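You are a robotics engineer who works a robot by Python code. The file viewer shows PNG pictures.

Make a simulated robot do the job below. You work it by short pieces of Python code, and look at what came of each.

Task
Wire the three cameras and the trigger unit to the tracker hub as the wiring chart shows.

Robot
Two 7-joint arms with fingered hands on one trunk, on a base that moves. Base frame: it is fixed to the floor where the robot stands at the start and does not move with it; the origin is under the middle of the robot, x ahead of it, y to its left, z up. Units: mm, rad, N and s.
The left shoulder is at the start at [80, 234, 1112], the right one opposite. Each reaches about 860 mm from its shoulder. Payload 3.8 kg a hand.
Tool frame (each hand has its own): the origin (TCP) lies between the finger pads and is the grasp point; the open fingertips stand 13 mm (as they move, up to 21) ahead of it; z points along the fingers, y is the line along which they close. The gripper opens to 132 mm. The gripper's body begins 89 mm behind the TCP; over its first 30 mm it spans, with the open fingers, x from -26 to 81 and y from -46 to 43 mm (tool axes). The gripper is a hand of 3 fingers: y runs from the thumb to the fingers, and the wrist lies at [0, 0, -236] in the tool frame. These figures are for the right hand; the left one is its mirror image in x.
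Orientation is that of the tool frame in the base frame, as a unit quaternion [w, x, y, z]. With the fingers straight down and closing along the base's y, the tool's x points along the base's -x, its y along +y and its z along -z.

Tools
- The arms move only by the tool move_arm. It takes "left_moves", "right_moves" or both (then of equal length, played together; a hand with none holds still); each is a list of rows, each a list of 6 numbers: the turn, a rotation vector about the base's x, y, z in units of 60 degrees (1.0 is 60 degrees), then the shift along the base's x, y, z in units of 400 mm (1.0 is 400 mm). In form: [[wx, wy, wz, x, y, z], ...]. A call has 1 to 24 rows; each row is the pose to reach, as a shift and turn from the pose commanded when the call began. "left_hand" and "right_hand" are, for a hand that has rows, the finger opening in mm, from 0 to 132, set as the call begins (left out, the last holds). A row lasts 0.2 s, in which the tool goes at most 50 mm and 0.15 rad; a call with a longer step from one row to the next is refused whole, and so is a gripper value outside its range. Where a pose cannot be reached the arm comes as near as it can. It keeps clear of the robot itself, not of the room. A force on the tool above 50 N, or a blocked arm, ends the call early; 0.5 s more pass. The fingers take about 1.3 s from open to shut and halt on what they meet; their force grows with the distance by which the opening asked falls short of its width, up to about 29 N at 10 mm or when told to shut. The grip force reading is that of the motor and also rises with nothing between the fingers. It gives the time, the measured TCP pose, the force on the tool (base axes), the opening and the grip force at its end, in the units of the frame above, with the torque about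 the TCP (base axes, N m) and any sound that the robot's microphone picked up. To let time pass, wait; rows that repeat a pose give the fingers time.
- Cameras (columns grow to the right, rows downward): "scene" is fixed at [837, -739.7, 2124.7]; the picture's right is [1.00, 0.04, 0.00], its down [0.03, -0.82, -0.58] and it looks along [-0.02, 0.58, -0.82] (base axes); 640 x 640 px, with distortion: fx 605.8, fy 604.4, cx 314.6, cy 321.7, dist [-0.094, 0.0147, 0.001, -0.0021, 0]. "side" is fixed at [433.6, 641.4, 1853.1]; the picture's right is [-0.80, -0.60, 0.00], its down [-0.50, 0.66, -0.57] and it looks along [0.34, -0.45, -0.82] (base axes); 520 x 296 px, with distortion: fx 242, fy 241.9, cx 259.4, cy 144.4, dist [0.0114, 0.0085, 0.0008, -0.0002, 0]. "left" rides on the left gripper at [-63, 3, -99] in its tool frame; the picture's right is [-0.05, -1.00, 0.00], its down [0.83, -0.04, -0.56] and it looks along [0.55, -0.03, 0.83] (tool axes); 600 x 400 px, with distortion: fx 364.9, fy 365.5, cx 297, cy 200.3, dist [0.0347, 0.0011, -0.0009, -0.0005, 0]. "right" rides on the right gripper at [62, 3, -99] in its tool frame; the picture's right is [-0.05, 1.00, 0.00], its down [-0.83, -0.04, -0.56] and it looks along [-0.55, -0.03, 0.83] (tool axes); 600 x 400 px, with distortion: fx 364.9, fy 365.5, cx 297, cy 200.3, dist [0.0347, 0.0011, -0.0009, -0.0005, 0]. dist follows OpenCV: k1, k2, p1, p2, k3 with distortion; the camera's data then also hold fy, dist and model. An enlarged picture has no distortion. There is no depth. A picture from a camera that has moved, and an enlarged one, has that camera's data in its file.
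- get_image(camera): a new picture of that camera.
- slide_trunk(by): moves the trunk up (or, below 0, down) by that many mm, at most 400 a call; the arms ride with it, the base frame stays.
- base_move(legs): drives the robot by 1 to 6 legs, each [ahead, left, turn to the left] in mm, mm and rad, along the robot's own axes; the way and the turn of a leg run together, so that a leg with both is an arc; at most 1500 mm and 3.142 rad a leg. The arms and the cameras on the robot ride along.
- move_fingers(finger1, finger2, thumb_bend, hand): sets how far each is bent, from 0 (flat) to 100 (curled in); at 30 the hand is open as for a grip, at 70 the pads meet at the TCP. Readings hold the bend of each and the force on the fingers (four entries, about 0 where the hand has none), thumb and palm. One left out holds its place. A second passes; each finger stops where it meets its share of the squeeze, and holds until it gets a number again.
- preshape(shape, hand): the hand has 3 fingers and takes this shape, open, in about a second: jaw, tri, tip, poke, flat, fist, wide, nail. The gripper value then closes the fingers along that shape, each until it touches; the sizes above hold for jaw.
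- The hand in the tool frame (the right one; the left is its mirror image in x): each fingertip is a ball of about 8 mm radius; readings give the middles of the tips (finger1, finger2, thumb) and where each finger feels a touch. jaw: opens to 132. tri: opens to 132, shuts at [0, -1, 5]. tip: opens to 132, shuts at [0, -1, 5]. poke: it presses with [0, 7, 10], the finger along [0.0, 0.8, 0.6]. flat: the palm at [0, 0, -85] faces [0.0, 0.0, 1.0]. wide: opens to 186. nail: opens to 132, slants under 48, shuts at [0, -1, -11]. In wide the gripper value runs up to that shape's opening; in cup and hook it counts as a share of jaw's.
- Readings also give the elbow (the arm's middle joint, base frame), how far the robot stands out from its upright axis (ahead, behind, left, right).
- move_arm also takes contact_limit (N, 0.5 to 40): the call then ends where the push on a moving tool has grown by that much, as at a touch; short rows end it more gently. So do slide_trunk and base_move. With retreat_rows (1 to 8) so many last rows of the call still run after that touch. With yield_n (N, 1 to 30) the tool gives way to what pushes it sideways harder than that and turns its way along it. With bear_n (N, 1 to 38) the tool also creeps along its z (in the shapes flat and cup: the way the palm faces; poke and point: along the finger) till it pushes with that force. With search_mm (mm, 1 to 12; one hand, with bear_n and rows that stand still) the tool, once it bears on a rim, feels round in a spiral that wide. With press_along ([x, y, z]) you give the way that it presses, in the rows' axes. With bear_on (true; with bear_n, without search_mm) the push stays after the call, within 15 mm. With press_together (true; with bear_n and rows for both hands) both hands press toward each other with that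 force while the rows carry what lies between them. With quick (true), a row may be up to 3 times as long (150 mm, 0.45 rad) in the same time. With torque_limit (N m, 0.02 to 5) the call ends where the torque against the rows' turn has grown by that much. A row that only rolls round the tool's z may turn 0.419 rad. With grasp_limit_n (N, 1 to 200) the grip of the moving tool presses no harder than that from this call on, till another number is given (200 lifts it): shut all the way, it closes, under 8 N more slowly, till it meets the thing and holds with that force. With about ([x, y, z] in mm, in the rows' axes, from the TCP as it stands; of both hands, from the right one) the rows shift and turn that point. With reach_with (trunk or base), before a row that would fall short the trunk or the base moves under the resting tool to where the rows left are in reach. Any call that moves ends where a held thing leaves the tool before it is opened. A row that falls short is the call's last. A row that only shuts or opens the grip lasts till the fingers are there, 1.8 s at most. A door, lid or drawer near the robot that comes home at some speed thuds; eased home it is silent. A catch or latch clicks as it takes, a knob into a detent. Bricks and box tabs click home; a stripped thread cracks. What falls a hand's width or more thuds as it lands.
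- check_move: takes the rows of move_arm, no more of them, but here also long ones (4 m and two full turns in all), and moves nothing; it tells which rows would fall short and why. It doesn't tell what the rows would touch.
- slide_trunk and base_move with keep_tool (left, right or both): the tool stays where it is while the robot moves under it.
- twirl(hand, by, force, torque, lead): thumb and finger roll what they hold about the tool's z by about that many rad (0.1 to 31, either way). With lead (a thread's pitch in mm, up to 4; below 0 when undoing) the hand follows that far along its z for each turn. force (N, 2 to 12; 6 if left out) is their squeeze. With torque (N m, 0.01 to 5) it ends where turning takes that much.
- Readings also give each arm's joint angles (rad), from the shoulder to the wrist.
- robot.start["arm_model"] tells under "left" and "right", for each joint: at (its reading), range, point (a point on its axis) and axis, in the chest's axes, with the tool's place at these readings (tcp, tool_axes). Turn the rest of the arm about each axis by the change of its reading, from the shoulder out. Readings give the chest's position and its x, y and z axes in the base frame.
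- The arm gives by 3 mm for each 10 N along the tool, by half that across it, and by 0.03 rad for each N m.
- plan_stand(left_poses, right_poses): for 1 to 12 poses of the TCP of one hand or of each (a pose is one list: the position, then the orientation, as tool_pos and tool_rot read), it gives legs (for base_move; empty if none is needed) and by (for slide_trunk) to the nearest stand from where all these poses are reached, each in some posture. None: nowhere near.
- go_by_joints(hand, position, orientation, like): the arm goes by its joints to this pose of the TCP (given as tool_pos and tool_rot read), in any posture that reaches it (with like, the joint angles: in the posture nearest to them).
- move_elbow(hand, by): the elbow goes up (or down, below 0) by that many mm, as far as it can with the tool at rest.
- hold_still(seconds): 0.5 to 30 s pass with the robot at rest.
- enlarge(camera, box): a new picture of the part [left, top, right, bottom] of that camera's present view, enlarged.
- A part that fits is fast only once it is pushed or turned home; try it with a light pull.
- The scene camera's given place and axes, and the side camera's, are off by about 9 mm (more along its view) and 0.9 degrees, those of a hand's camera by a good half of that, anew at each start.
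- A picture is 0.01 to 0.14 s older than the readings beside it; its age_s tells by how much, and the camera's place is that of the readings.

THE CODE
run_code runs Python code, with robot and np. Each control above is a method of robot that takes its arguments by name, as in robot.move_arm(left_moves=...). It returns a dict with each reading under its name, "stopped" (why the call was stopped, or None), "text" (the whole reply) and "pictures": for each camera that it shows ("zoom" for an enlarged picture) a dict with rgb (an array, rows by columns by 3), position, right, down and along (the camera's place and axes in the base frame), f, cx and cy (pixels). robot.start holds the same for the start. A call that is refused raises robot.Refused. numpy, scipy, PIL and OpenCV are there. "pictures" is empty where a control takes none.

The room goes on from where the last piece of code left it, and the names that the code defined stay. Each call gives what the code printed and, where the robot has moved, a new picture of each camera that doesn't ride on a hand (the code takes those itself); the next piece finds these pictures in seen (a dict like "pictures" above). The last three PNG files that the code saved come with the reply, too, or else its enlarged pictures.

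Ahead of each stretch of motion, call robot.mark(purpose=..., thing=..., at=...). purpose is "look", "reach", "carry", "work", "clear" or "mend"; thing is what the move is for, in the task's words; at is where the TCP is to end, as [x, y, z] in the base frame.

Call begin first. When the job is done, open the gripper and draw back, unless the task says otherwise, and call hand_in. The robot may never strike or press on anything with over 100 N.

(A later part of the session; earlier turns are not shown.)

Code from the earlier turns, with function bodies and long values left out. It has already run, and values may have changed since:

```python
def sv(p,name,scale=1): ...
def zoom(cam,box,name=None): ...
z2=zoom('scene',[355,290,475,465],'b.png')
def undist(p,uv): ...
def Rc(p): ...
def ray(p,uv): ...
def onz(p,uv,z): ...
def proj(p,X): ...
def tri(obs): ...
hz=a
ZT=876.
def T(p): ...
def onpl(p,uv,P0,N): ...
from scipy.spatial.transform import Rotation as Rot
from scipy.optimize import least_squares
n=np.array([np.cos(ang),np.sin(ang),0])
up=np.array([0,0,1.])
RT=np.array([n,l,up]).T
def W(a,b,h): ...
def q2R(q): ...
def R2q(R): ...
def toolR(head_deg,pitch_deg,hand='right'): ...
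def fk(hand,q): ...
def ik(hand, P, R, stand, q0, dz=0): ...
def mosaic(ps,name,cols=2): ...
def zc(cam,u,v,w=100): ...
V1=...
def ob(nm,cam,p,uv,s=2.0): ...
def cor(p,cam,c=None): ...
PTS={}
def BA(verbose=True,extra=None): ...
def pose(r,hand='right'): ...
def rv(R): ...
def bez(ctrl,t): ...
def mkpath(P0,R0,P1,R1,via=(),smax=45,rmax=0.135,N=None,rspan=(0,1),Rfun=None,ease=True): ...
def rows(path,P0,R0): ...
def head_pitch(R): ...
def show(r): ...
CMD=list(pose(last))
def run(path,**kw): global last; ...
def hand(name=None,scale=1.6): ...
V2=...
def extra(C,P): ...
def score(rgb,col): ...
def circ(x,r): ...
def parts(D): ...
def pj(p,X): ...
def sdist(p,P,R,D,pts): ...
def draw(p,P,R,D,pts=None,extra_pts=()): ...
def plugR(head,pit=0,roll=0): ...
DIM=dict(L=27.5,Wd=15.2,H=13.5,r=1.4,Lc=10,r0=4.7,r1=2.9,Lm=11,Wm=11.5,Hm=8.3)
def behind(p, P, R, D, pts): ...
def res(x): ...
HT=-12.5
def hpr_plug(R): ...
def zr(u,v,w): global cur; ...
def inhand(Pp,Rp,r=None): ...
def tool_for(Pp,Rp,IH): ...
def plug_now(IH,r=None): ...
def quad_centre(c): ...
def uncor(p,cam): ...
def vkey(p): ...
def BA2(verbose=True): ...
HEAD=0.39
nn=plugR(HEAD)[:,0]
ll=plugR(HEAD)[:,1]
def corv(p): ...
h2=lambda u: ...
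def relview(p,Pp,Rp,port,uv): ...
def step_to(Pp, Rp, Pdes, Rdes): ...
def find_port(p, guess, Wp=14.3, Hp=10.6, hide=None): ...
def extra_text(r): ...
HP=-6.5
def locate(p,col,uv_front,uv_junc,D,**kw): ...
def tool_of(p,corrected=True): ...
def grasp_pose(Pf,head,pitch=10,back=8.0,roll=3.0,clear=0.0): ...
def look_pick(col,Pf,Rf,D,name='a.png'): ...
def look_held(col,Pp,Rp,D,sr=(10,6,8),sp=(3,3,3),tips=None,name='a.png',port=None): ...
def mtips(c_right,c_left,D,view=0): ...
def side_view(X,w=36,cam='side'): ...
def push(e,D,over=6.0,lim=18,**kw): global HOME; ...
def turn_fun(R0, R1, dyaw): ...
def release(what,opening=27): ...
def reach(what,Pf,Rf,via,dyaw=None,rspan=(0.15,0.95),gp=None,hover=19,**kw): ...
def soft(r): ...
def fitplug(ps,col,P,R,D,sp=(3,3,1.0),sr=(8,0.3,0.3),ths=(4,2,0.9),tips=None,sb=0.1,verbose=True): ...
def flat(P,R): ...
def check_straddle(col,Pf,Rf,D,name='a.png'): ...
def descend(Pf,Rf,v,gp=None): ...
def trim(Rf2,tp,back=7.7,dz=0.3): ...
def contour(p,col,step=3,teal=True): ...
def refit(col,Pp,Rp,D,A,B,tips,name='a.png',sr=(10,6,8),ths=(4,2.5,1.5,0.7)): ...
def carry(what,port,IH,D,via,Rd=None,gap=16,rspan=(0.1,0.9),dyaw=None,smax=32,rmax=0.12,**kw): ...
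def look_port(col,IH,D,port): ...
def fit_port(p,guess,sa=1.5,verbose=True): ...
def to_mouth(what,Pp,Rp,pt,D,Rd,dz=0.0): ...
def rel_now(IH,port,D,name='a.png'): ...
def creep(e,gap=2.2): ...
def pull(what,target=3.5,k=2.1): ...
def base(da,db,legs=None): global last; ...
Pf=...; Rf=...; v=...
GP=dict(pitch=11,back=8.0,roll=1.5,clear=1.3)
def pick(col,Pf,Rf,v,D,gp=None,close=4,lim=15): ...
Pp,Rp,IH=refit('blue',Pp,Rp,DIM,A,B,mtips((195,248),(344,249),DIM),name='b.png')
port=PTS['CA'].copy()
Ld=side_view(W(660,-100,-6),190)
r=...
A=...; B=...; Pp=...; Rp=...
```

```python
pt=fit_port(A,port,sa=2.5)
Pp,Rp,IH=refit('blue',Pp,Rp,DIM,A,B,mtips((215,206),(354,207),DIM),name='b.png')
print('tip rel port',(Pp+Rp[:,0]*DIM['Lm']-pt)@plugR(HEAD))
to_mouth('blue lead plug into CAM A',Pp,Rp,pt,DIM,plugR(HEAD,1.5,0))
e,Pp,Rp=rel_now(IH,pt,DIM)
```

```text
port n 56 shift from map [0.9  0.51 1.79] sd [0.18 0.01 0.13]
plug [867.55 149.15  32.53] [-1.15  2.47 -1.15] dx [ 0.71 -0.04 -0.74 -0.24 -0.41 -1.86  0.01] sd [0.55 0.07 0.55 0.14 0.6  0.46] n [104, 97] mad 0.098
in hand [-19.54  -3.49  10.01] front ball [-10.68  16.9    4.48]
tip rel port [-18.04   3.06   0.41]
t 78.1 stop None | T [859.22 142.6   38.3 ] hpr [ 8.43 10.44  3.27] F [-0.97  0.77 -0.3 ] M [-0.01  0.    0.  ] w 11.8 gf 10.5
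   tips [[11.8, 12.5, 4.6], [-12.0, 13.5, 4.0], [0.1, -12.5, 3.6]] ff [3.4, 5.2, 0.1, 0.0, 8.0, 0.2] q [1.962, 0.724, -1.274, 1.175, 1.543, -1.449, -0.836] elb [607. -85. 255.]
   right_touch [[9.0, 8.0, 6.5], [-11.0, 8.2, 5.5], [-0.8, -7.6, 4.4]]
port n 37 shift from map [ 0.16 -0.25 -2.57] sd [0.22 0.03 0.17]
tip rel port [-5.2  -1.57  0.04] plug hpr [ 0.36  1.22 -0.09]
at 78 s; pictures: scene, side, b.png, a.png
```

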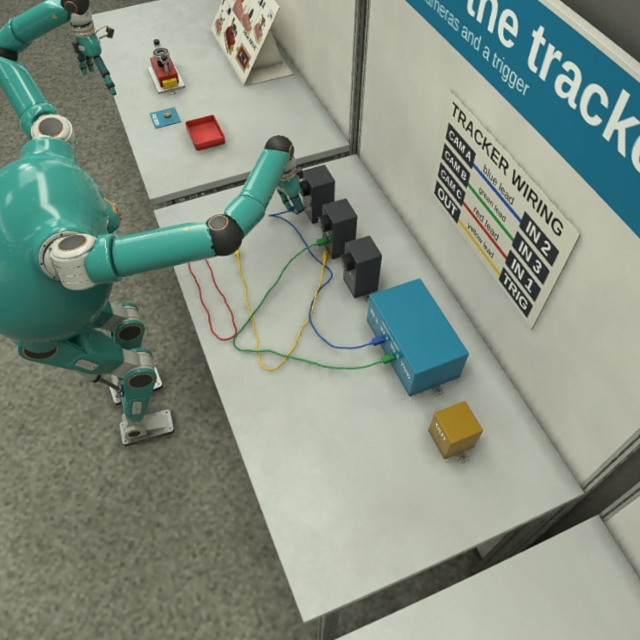

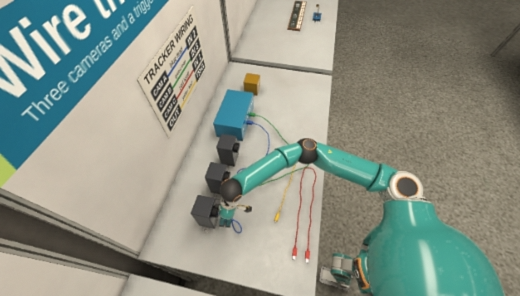

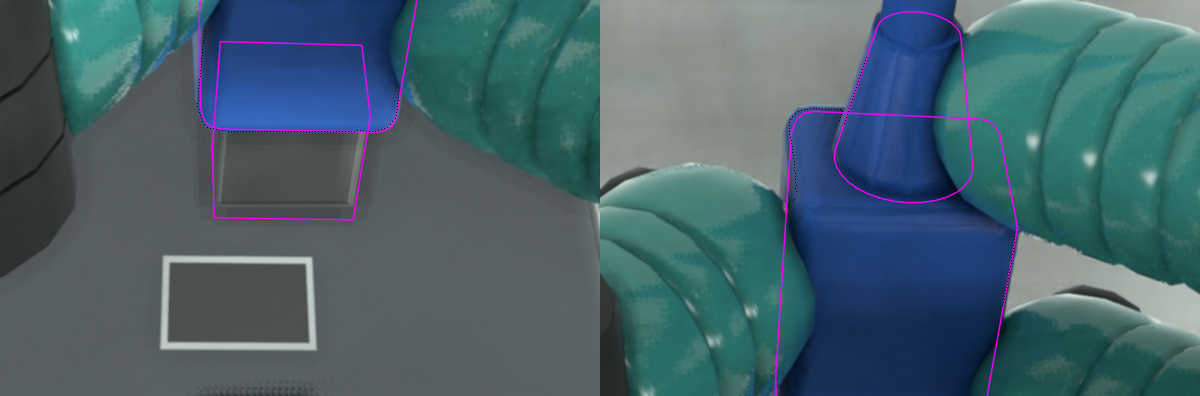

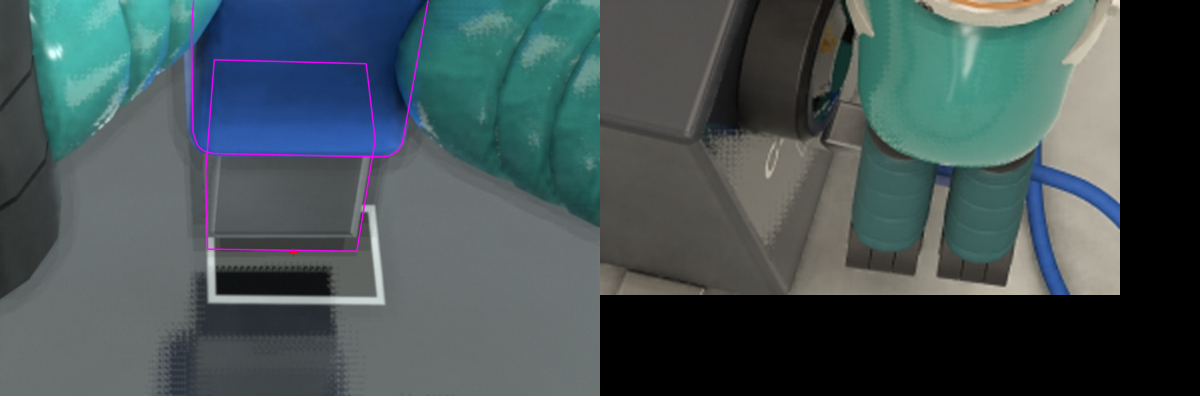

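```python
creep(e*np.array([1,0.75,0.75]))
e,Pp,Rp=rel_now(IH,pt,DIM,'b.png')
if abs(e[1])<0.8 and abs(e[2])<1.0:
    r=push(e*np.array([1,0.7,0.5]),DIM)
    mosaic([zr(290,232,120),side_view(port-n*15)],'a.png')
```

```text
t 78.8 stop None | T [861.64 143.8   38.1 ] hpr [ 8.43 10.55  3.24] F [0.65 0.47 0.3 ] M [ 0.02  0.01 -0.02] w 11.8 gf 10.2
   tips [[11.8, 12.5, 4.6], [-12.0, 13.5, 4.0], [0.1, -12.5, 3.6]] ff [3.3, 5.1, 0.0, 0.1, 8.1, 0.0] q [1.962, 0.716, -1.274, 1.161, 1.543, -1.447, -0.843] elb [607. -85. 252.]
   right_touch [[8.8, 7.9, 5.2], [-10.7, 8.3, 4.9], [-1.4, -7.6, 4.1]]
port n 42 shift from map [-1.45 -0.08 -0.71] sd [0.21 0.03 0.17]
tip rel port [-3.22 -0.56 -0.32] plug hpr [ 0.26  1.21 -0.02]
t 81.0 stop None | T [878.42 145.15  37.8 ] hpr [ 8.81 10.3   3.52] F [-11.99  -1.45   0.2 ] M [-0.05  0.06  0.01] w 11.2 gf 15.5
   tips [[11.8, 12.5, 4.6], [-12.0, 12.9, 4.9], [0.1, -12.5, 3.6]] ff [9.2, 6.9, 0.1, 0.0, 13.8, 0.0] q [1.97, 0.656, -1.267, 1.019, 1.546, -1.452, -0.93] elb [607. -67. 252.]
   right_touch [[8.9, 9.3, 5.9], [-10.9, 7.8, 5.0], [-1.7, -6.6, 4.2]]
   heard snap
['heard: snap']
at 81 s; pictures: scene, side, b.png, a.png
```

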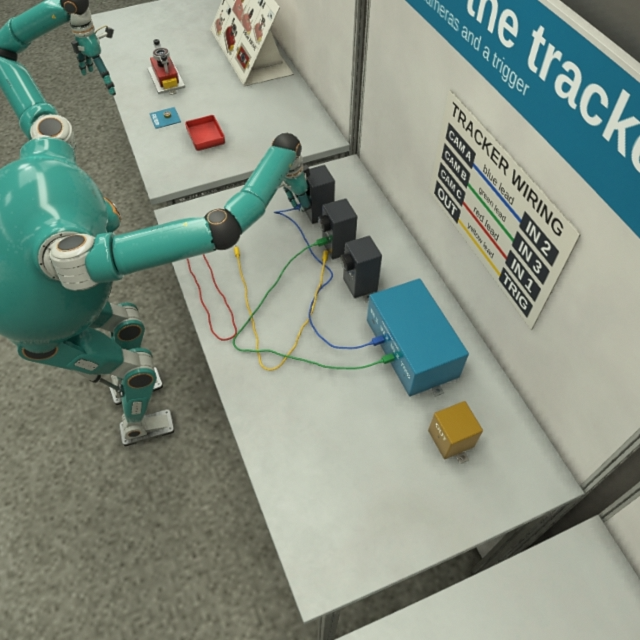

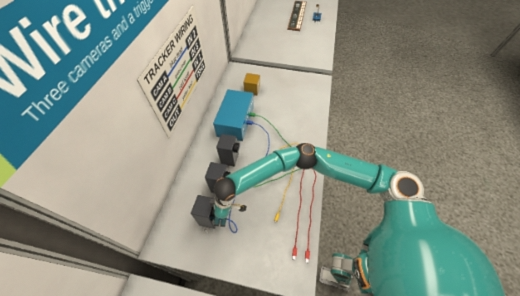

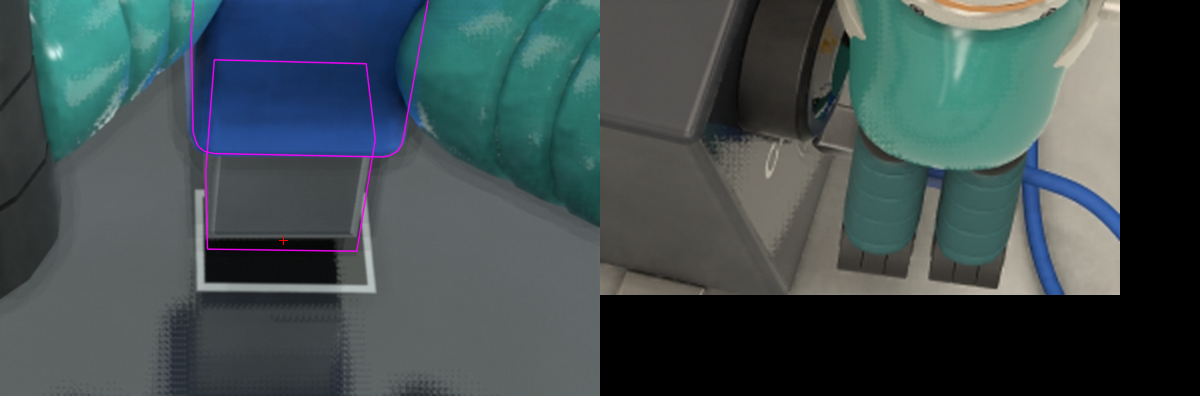

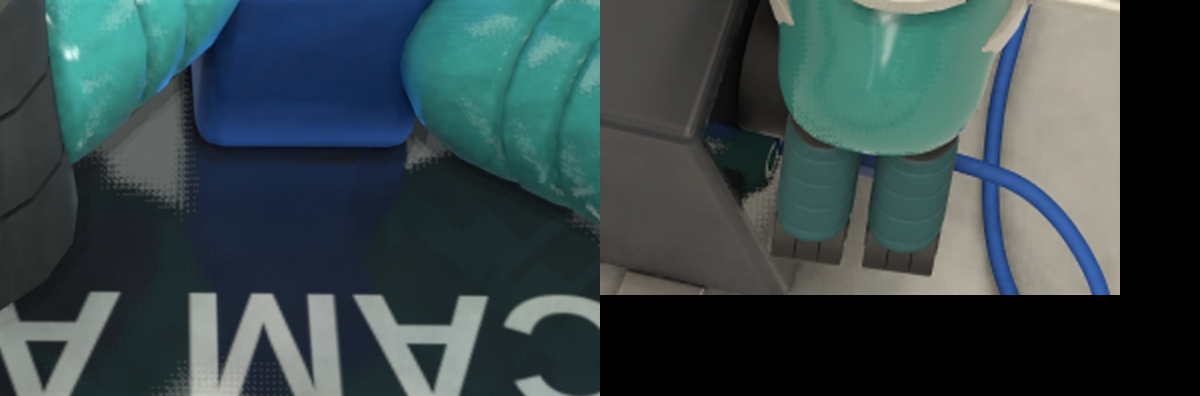

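```python
pull('blue plug in CAM A',k=1.8)
y2v=side_view(W(865,-20,0),60,'scene'); y1v=side_view(W(665,85,-5),40)
mosaic([y2v,side_view(W(720,-150,-6),190,'scene')],'a.png'); mosaic([zr(290,232,120),y1v],'b.png')
```

```text
t 81.9 stop None | T [877.9 143.3  39. ] hpr [ 8.62 11.14  3.53] F [ 5.04  1.65 -1.4 ] M [0.   0.01 0.02] w 11.1 gf 14.3
   tips [[12.8, 10.9, 4.2], [-12.4, 13.8, 5.7], [0.1, -12.5, 3.6]] ff [5.4, 8.0, 0.0, 0.1, 11.1, 0.0] q [1.965, 0.681, -1.264, 1.07, 1.536, -1.442, -0.901] elb [609. -73. 252.]
   right_touch [[9.1, 7.4, 6.5], [-10.8, 7.9, 4.8], [-1.1, -8.0, 4.1]]
back 8.608909927849103 [] mean [ 4.52  1.79 -0.63]
at 82 s; pictures: scene, side, a.png, b.png
```

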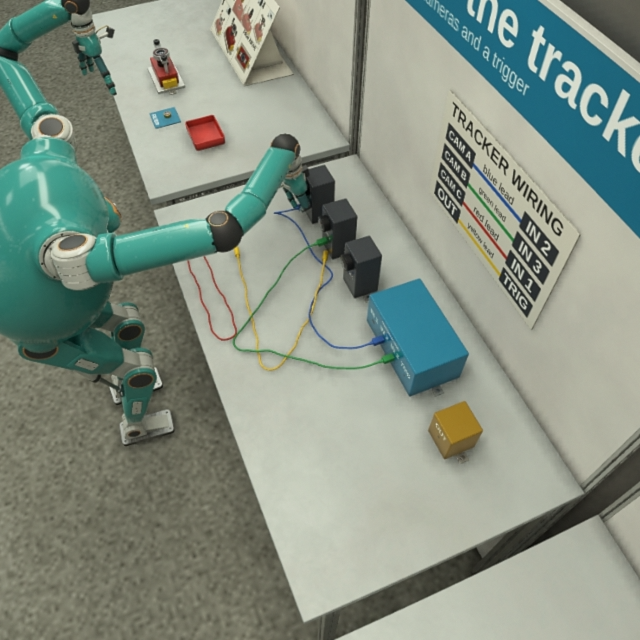

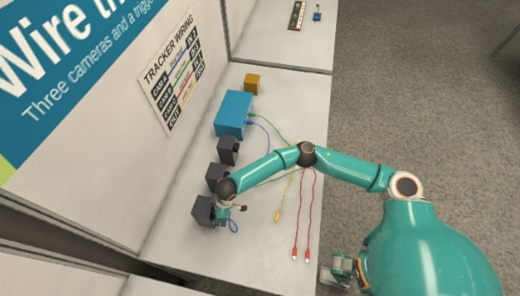

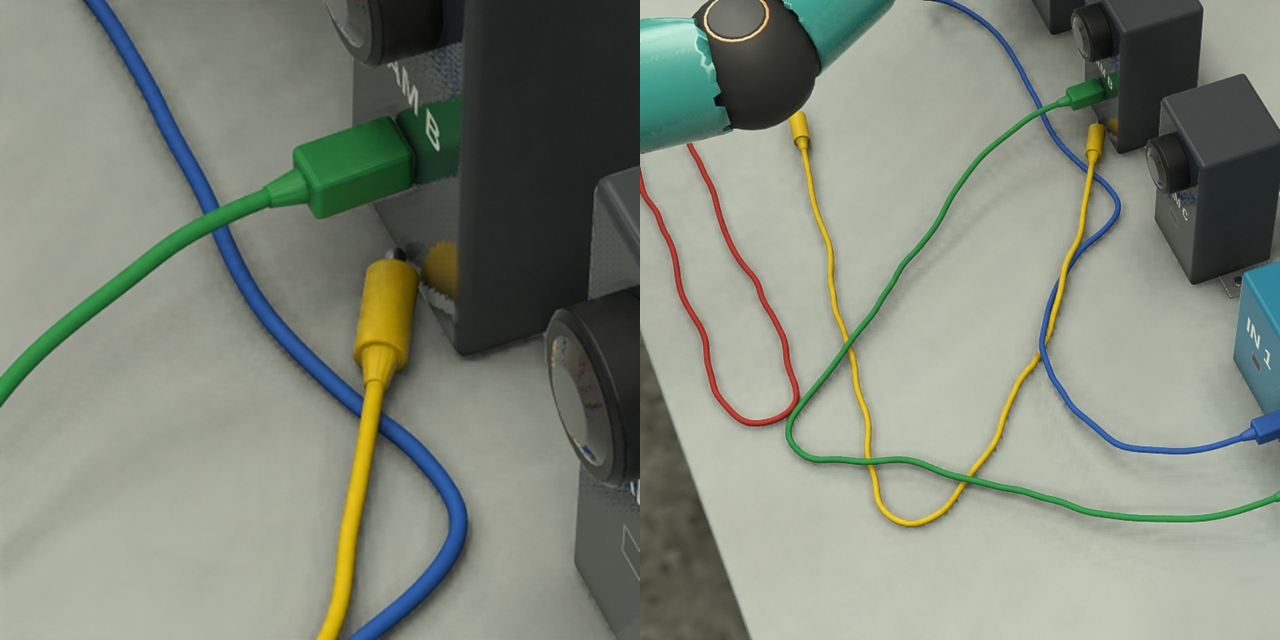

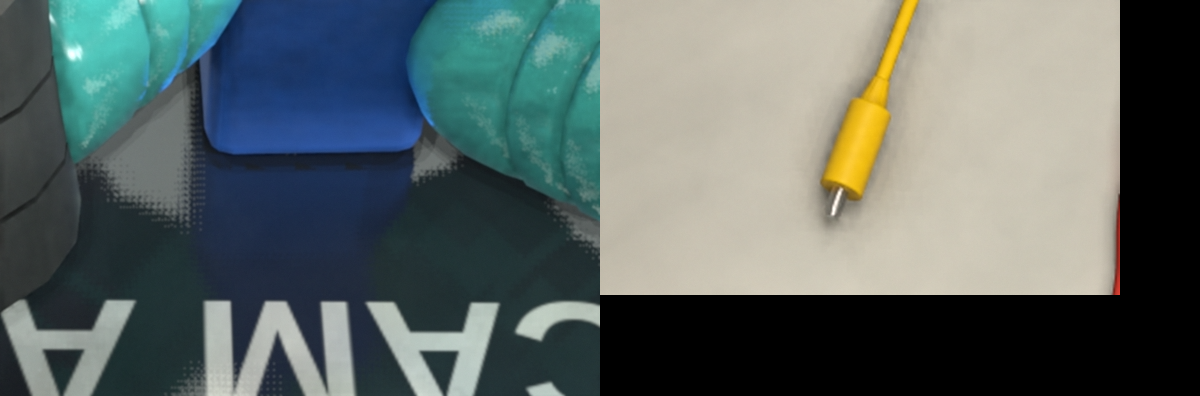

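```python
DY=dict(L=28,Rr=7.5,r=1.2,Lc=10.2,r0=4.9,r1=2.8,Lm=11,rp=2.75)
yv=[corv(V1[4]),corv(V2[5]),y1v]
HY=HT+7.0
R0=plugR(81); j0=PTS['y1j']
x=np.r_[j0+R0[:,0]*38,81,28,7.5,1.2,0,0,0,0]
def mk(x): return dict(DY,L=x[4],Rr=x[5],r=x[6])
for th in (3,1.5,0.8):
    cps=[]
    for p in yv:
        pts=behind(p,x[:3],plugR(x[3]),mk(x),contour(p,'yellow')) if p is not yv[1] else contour(p,'yellow'); sc=p['f']/((x[:3]-p['position'])@p['along'])
        i=len(cps); off=np.zeros(2) if i==0 else x[5+2*i:7+2*i]
        cps.append(pts[np.abs(sdist(p,x[:3],plugR(x[3]),mk(x),pts+off*sc))<th*sc])
    def res(x):
        out=[]
        for i,(p,pts) in enumerate(zip(yv,cps)):
            sc=p['f']/((x[:3]-p['position'])@p['along']); off=np.zeros(2) if i==0 else x[5+2*i:7+2*i]
            out+=list(0.4*soft(sdist(p,x[:3],plugR(x[3]),mk(x),pts+off*sc)/sc/0.2))+list(off/1.5)
        return np.r_[out,(x[2]-ZT-HY)/0.7,(x[6]-1.2)/0.3]
    x=least_squares(res,x).x; print(T(x[:3]),x[3:],[len(c) for c in cps])
DY=mk(x); Y1P,Y1R=x[:3].copy(),plugR(x[3])
mosaic([draw(p,Y1P,Y1R,DY,c) for p,c in zip(yv,cps)],'a.png')
p=cor(hz,'scene'); 
print('OUT',T(onpl(cor(z2,'scene'),(405,535),PTS['TRIG'],nn)))
ov=side_view(PTS['TRIG']-ll*168,36,'scene'); od=side_view(PTS['TRIG']-ll*168,30); tv=side_view(PTS['TRIG'],36,'scene')
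mosaic([ov,tv],'b.png'); sv(od,'c.png')
```

```text
[666.95  98.42  -6.02] [80.86 28.21  6.68  0.76  0.35  1.58  3.17  1.07] [195, 83, 54]
[666.93  98.38  -5.95] [80.83 28.17  6.67  0.78  0.51  1.51  3.36  0.86] [196, 68, 84]
[666.94  98.4   -5.95] [80.81 28.22  6.68  0.82  0.56  1.42  3.38  0.81] [195, 59, 82]
OUT [ 902.49 -625.54   31.36]
at 82 s; pictures: a.png, b.png, c.png
```

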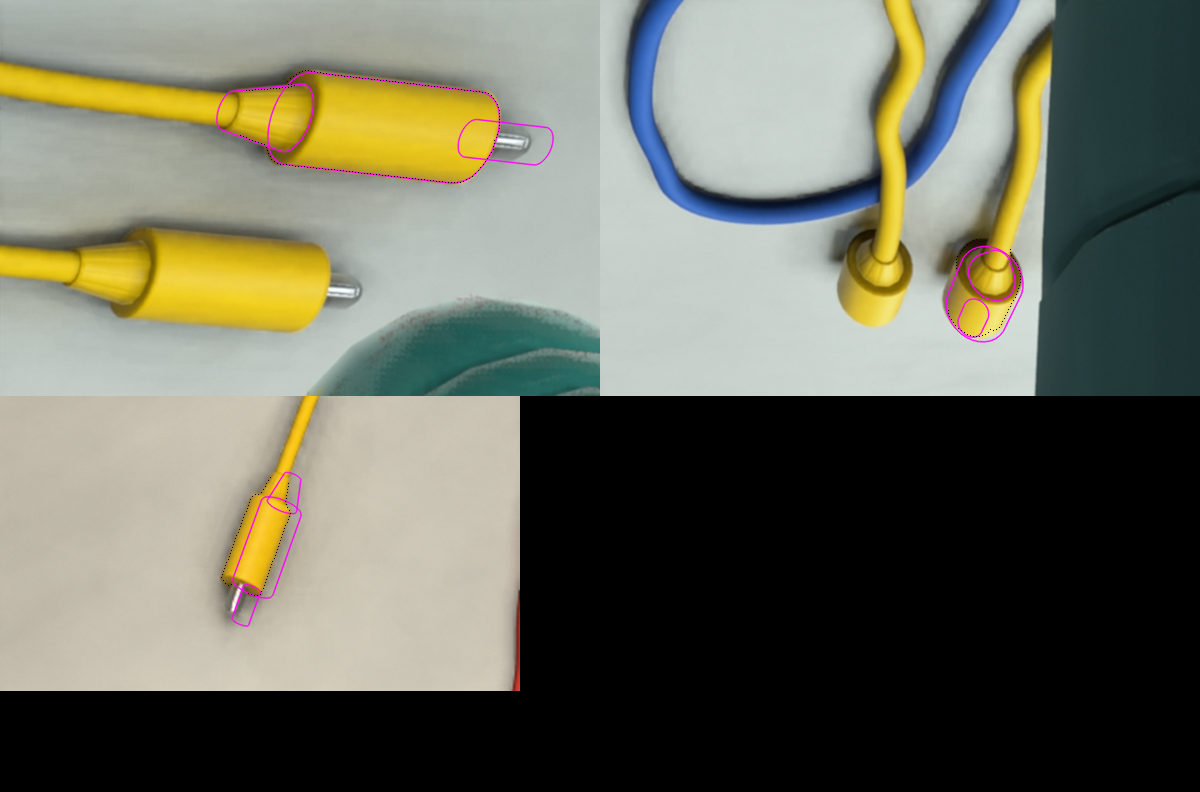

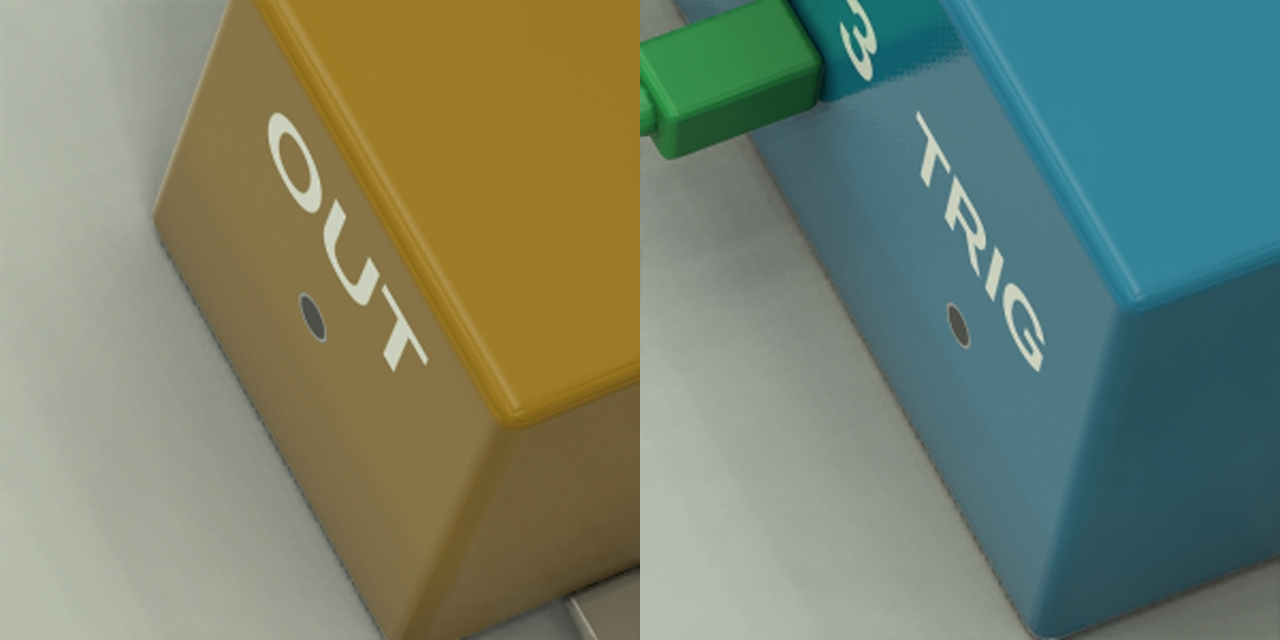

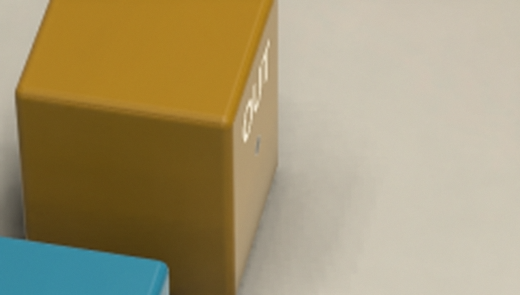

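```python
PTS['OUT']=tri([(ov,(314,317)),(od,(258,145))])[0]; print(T(PTS['OUT']))
PTS['OUT']=onpl(ov,(314,317),PTS['TRIG'],nn); print(T(PTS['OUT']))
DY.update(Lm=9.5,rp=2.5)
GY=dict(pitch=8,back=7.5,roll=1.5,clear=1.3)
release('blue plug in CAM A',opening=26)
Pf=Y1P+n*1.5; Rf=Y1R
r=reach('yellow lead, free plug',Pf,Rf,[CMD[0]-n*75+up*30,W(760,120,110)],gp=GY)
if r: Pf,Rf,v=look_pick('yellow',Pf,Rf,DY)
```

```text
[ 902.51 -625.24   30.45]
[ 902.49 -625.59   31.57]
t 84.0 stop None | T [876.03 144.26  39.  ] hpr [ 8.48 10.91  3.61] F [ 0.02 -0.45  0.6 ] M [0. 0. 0.] w 25.3 gf 0.1
   tips [[11.3, 20.8, 5.2], [-12.3, 19.8, 4.5], [-0.3, -21.4, 4.0]] ff [0.0, 0.0, 0.0, 0.0, 0.0, 0.0] q [1.965, 0.679, -1.264, 1.066, 1.534, -1.442, -0.901] elb [609. -73. 252.]
13 grasp [665.23  78.38   0.97] [array([861., 143.,  45.]), array([830., 139.,  59.]), array([810., 135.,  68.]), array([791., 130.,  76.]), array([771., 123.,  83.]), array([752., 116.,  86.])]
t 87.1 stop None | T [664.99  78.39  18.3 ] hpr [80.63  8.15  1.62] F [-0.36 -0.06 -0.3 ] M [0.01 0.03 0.02] w 25.2 gf 0.1
   tips [[11.3, 20.8, 5.2], [-12.3, 19.8, 4.5], [-0.3, -21.4, 4.0]] ff [0.0, 0.0, 0.0, 0.0, 0.1, 0.0] q [1.745, 1.175, -1.129, 2.009, 1.688, -1.477, -1.751] elb [ 538. -227.  237.]
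plug [670.19  98.55  -6.04] [80.7  -0.11  0.04] dx [ 0.43 -1.7  -0.1  -0.11  0.11  0.04 -0.09] sd [0.36 0.06 0.44 0.17 0.83 0.99] n [195] mad 0.042
at 87 s; pictures: scene, side, a.png
```

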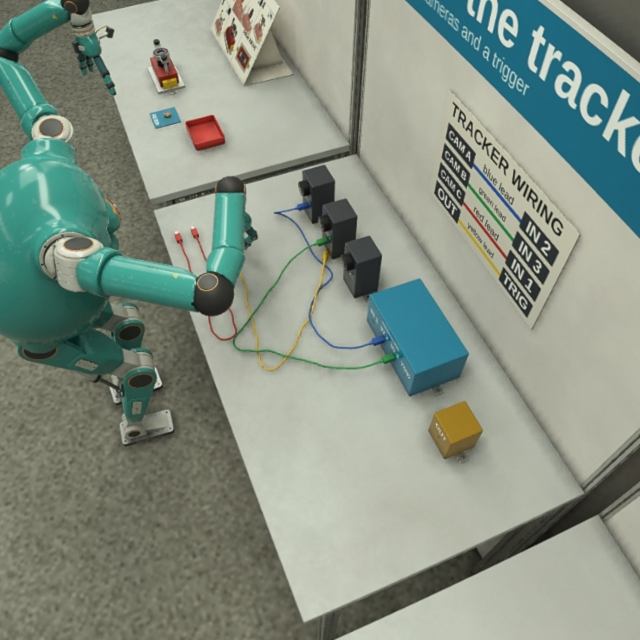

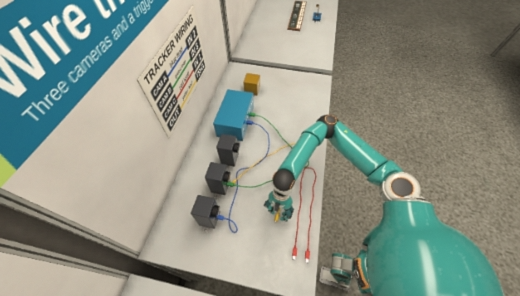

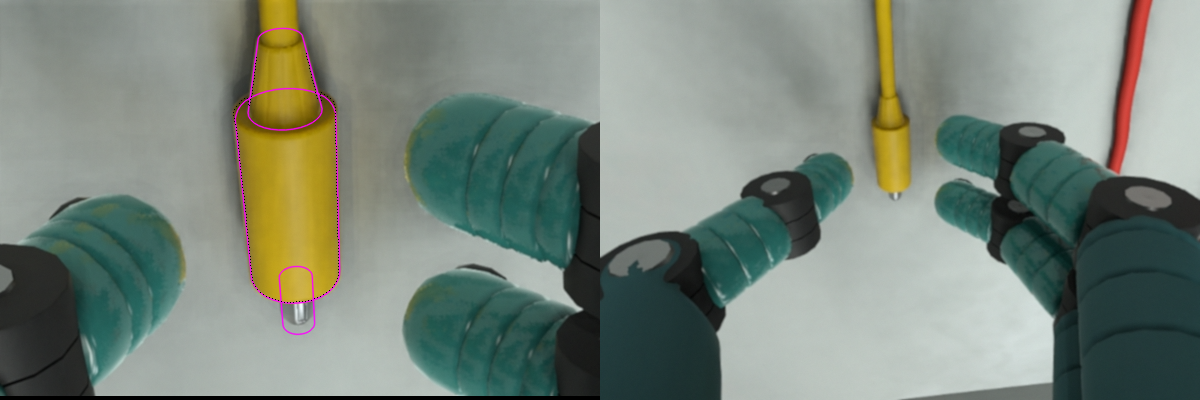

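```python
def descend(Pf,Rf,v,gp=None):
    Pg,Rg=grasp_pose(Pf,hpr_plug(Rf)[0],**(gp or GP)); Rh=plugR(hpr_plug(Rf)[0])
    d=Pg-tool_of(v)[0]+Rh@np.array([1.2,0.2,0]); dxy=np.array([d[0],d[1],0]); dz=CMD[0][2]-Pg[2]; print('shift',dxy@RT,dz)
    path=[(CMD[0]+dxy*min(1,(i+1)/2)-up*z,Rg) for i,z in enumerate([dz*0.25,dz*0.5,dz*0.75,dz-1.5,dz])]
    r=run(path,contact_limit=2.5); CMD[1]=Rg
    return r
Pp,Rp,IH,_,A,B=pick('yellow',Pf,Rf,v,DY,gp=GY,close=2)
```

```text
shift [1.52 1.39 0.  ] 19.0
t 88.4 stop None | T [666.62  79.08  -0.4 ] hpr [80.56  8.    1.64] F [ 0.29 -0.57 -0.2 ] M [-0.03  0.01 -0.02] w 25.2 gf 0.1
   tips [[11.3, 20.8, 5.2], [-12.3, 19.8, 4.5], [-0.3, -21.4, 4.0]] ff [0.7, 0.0, 0.0, 0.1, 0.0, 0.0] q [1.714, 1.159, -1.145, 2.004, 1.649, -1.452, -1.751] elb [ 542. -225.  231.]
   right_touch [[15.5, 19.8, 14.5], None, None]
plug [669.77 100.83  -5.97] [80.82  0.09  0.11] dx [ 2.17  0.78  0.08  0.13 -0.2   0.06 -0.12] sd [0.5  0.06 0.53 0.16 0.79 0.98] n [215] mad 0.077
tips in plug frame [[-30.3, 22.3, -0.6], [-6.5, 22.1, 2.8], [-18.7, -22.8, 1.3]] centre -0.3327167636023276
t 89.9 stop None | T [666.84  79.09  -0.1 ] hpr [80.56  8.07  1.55] F [-0.19 -0.9   0.9 ] M [-0.01  0.    0.01] w 7.2 gf 6.3
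   tips [[11.7, 12.0, 5.2], [-12.7, 10.7, 5.4], [0.1, -11.9, 4.5]] ff [5.6, 4.6, 0.0, 0.0, 10.2, 0.0] q [1.714, 1.159, -1.145, 2.004, 1.649, -1.452, -1.751] elb [ 542. -225.  231.]
   right_touch [[8.1, 7.3, 6.5], [-10.8, 7.2, 8.4], [0.2, -6.0, 6.5]]
plug [671.3  101.72  -6.53] [79.26  4.33 -1.46] dx [ 1.13 -1.37 -0.56 -1.56 -4.24 -1.57 -0.05] sd [0.89 0.07 0.85 0.16 2.09 4.9 ] n [78, 174] mad 0.037
in hand [-19.09  -1.37   9.4 ] front ball [-7.71 15.97  4.45]
at 90 s; pictures: scene, side, b.png, a.png
```

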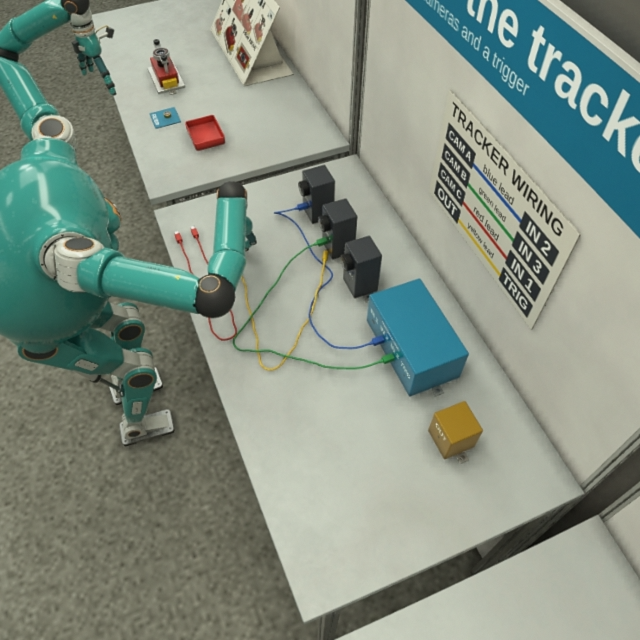

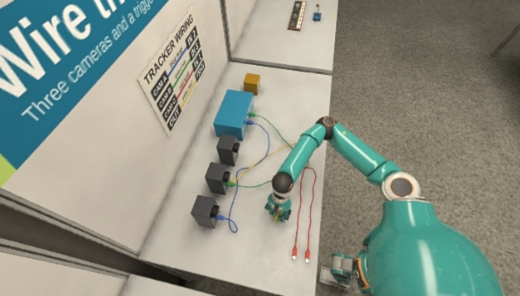

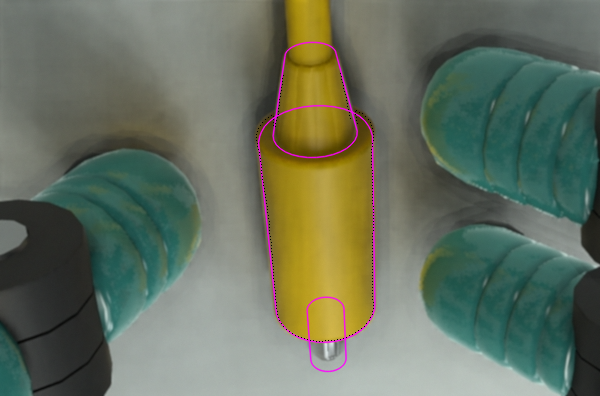

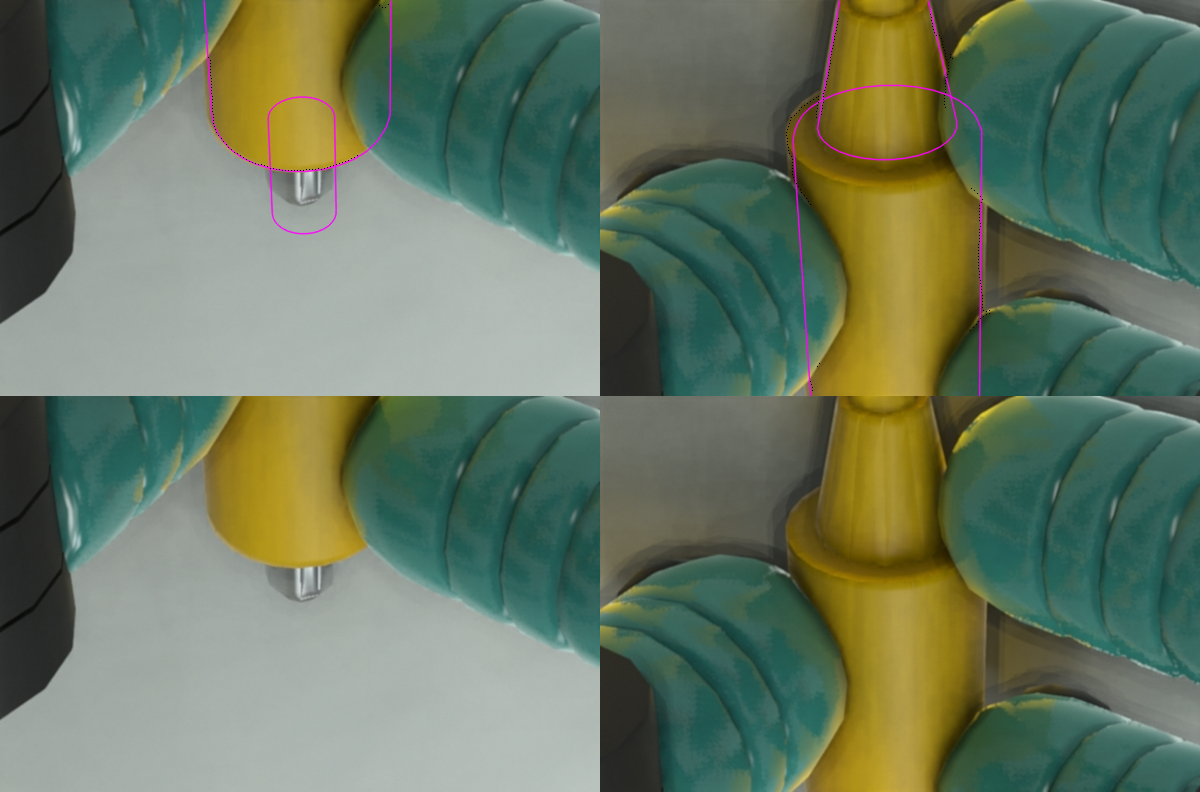

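```python
def ytip(uv,view=0,s=1.0): return [(view,[7.7,0,2.5],np.array(uv,float),s)]
def refit_y(Pp,Rp,A,B,uv,name='a.png',sr=(8,5,0.01)):
    e_=hpr_plug(Rp); return refit('yellow',Pp,plugR(e_[0],e_[1],0),DY,A,B,ytip(uv),name=name,sr=sr)
Pp,Rp,IH=refit_y(Pp,plugR(79.3),A,B,(303,206),'b.png')
port=PTS['OUT'].copy(); port[2]=PTS['TRIG'][2]
robot.mark(purpose='carry',thing='yellow lead plug to OUT',at=[float(v) for v in tool_for(port,plugR(HEAD),IH)[0]])
R1=Rot.from_rotvec(up*np.radians(-25)).as_matrix()@CMD[1]
path=mkpath(*CMD,W(530,35,115),R1,via=[CMD[0]+up*90],smax=35,rspan=(0.2,1))
chk=robot.check_move(right_moves=rows(path,*CMD))['text']; print(len(path),chk[:250])
if chk.startswith('every'):
    run(path); base(38,-335)
    sv(side_view(W(660,-150,-6),190),'a.png',2.2); sv(side_view(W(700,-200,-6),220,'scene'),'c.png',1.4)
```

```text
plug [671.44 102.19  -7.62] [79.34 -0.05  0.  ] dx [ 0.48 -0.04 -1.09  0.04  0.05  0.    0.02] sd [0.88 0.05 0.91 0.12 0.94 0.01] n [77, 138] mad 0.051
in hand [-19.41  -1.45  10.54] front ball [-8.45 16.13  4.53]
7 every row is in reach
right fingertips at the last pose, as now bent (base frame): [[453.0, 243.0, 985.0], [459.0, 267.0, 988.0], [479.0, 251.0, 987.0]]
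t 91.8 stop None | T [529.79  35.38 115.  ] hpr [55.81  8.16  1.67] F [-0.03 -0.31  0.  ] M [0.01 0.02 0.  ] w 5.3 gf 6.2
   tips [[11.7, 12.8, 5.9], [-11.5, 10.9, 5.2], [0.1, -11.9, 4.5]] ff [3.2, 2.5, 0.0, 0.1, 4.8, 0.0] q [1.878, 1.527, -0.939, 2.485, 1.997, -1.508, -1.098] elb [ 454. -284.  314.]
   right_touch [[9.2, 6.8, 7.0], [-10.6, 5.8, 9.2], [0.3, -6.5, 9.2]]
t 94.0 stop stopped in leg 1: the held thing left the tool; the commanded pose is now the measured one | T [530.1   35.57 114.9 ] hpr [55.72  7.84  1.65] F [-0.31 -0.19  0.1 ] M [-0.01  0.    0.01] w 0.0 gf 15.0
   tips [[11.9, 3.0, 3.5], [-11.5, 2.5, 4.3], [0.2, -1.6, 2.1]] ff [0.0, 0.1, 0.0, 0.1, 0.0, 0.0] q [1.88, 1.524, -0.941, 2.482, 1.998, -1.511, -1.1] elb [ 453. -283.  313.]
   heard thud
stand [210.06 214.85] -0.3138852659661778
at 94 s; pictures: scene, side, b.png, a.png, c.png
```

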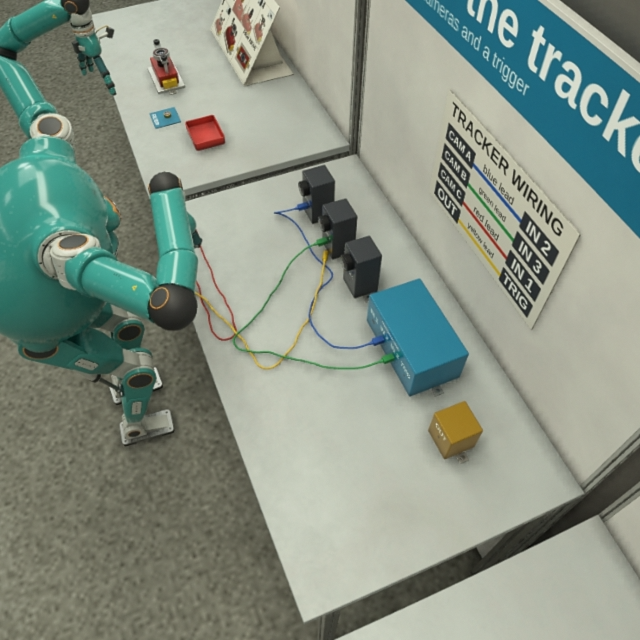

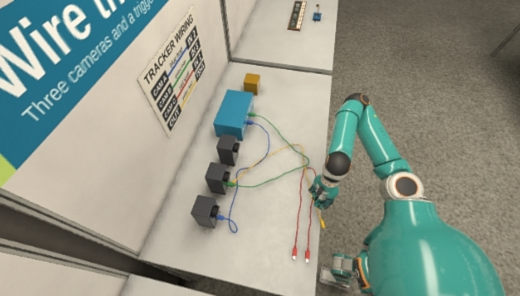

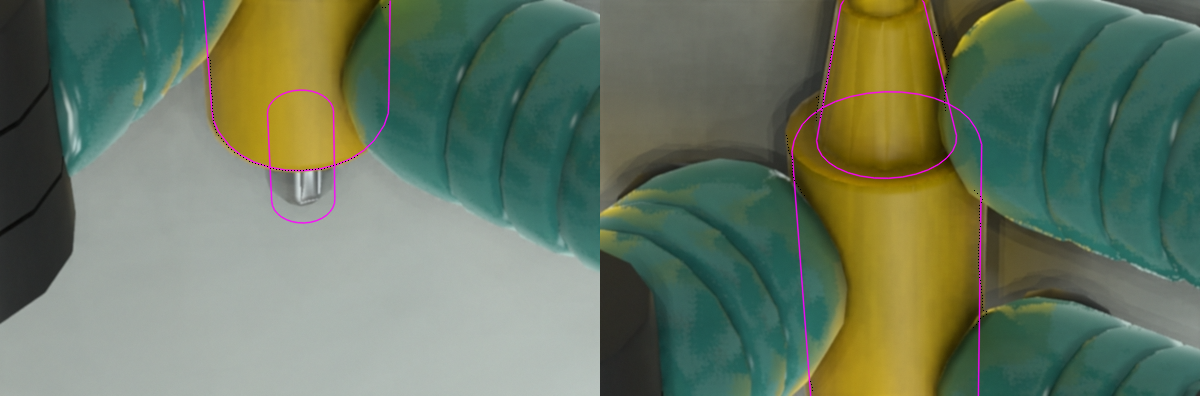

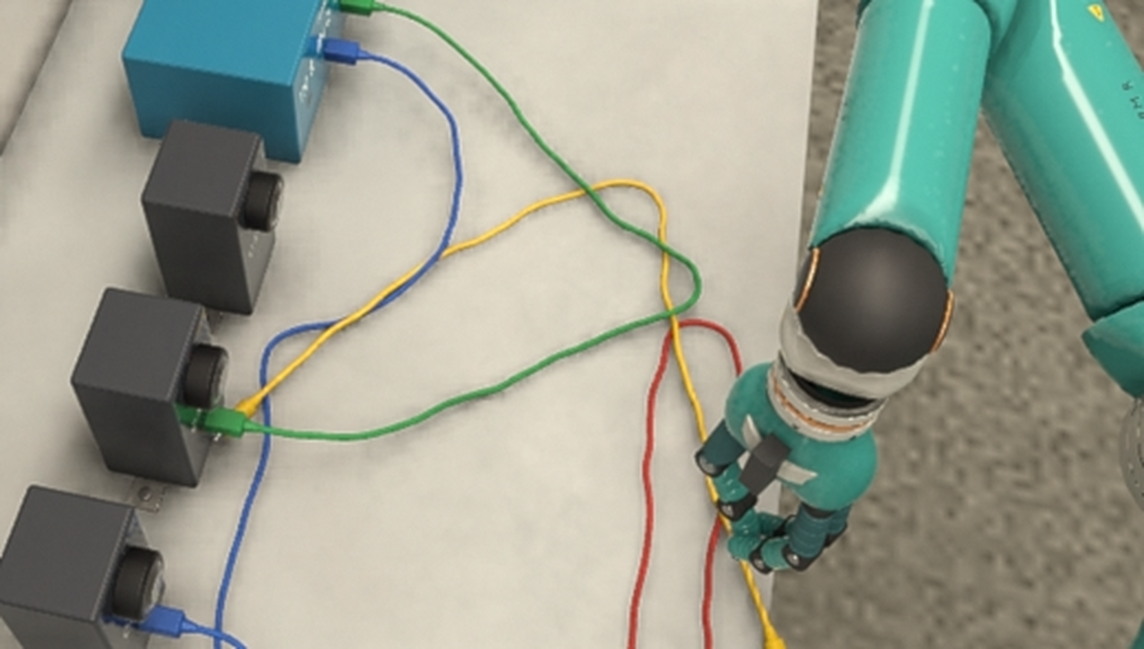

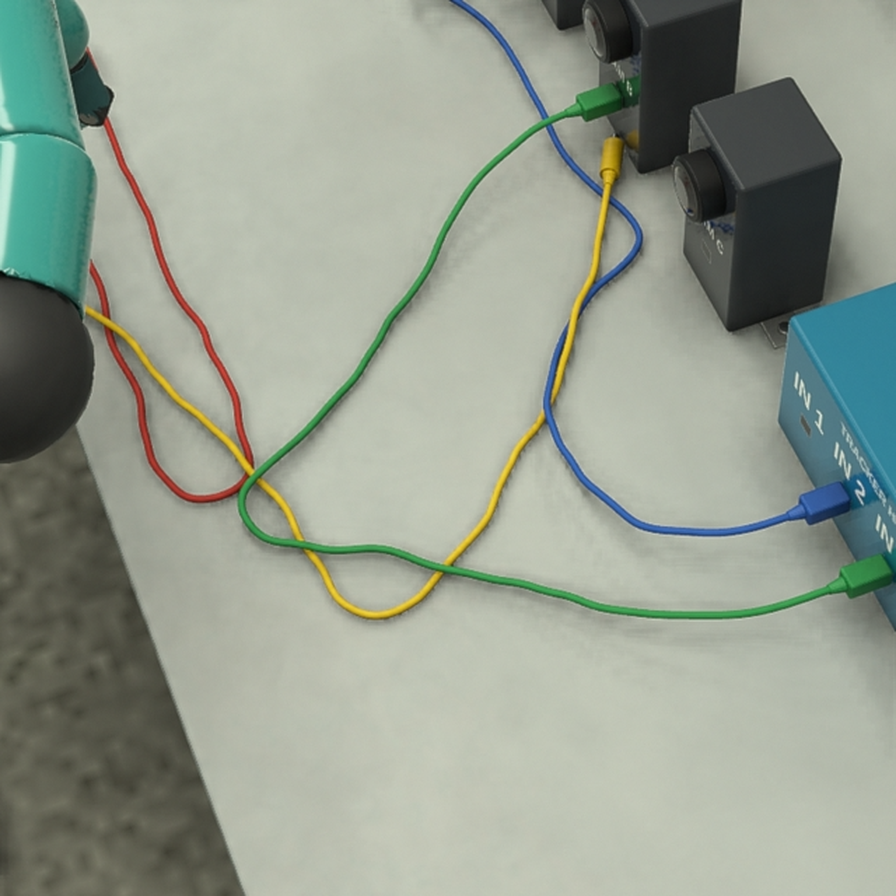

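```python
yd=cor(zc('side',320,218,50),'side'); sv(yd,'a.png',2); p7=hand('b.png',1.5)
print(T(onz(yd,(290,200),ZT+HP)))
```

```text
[484.19  65.9   -6.5 ]
at 94 s; pictures: a.png, b.png
```

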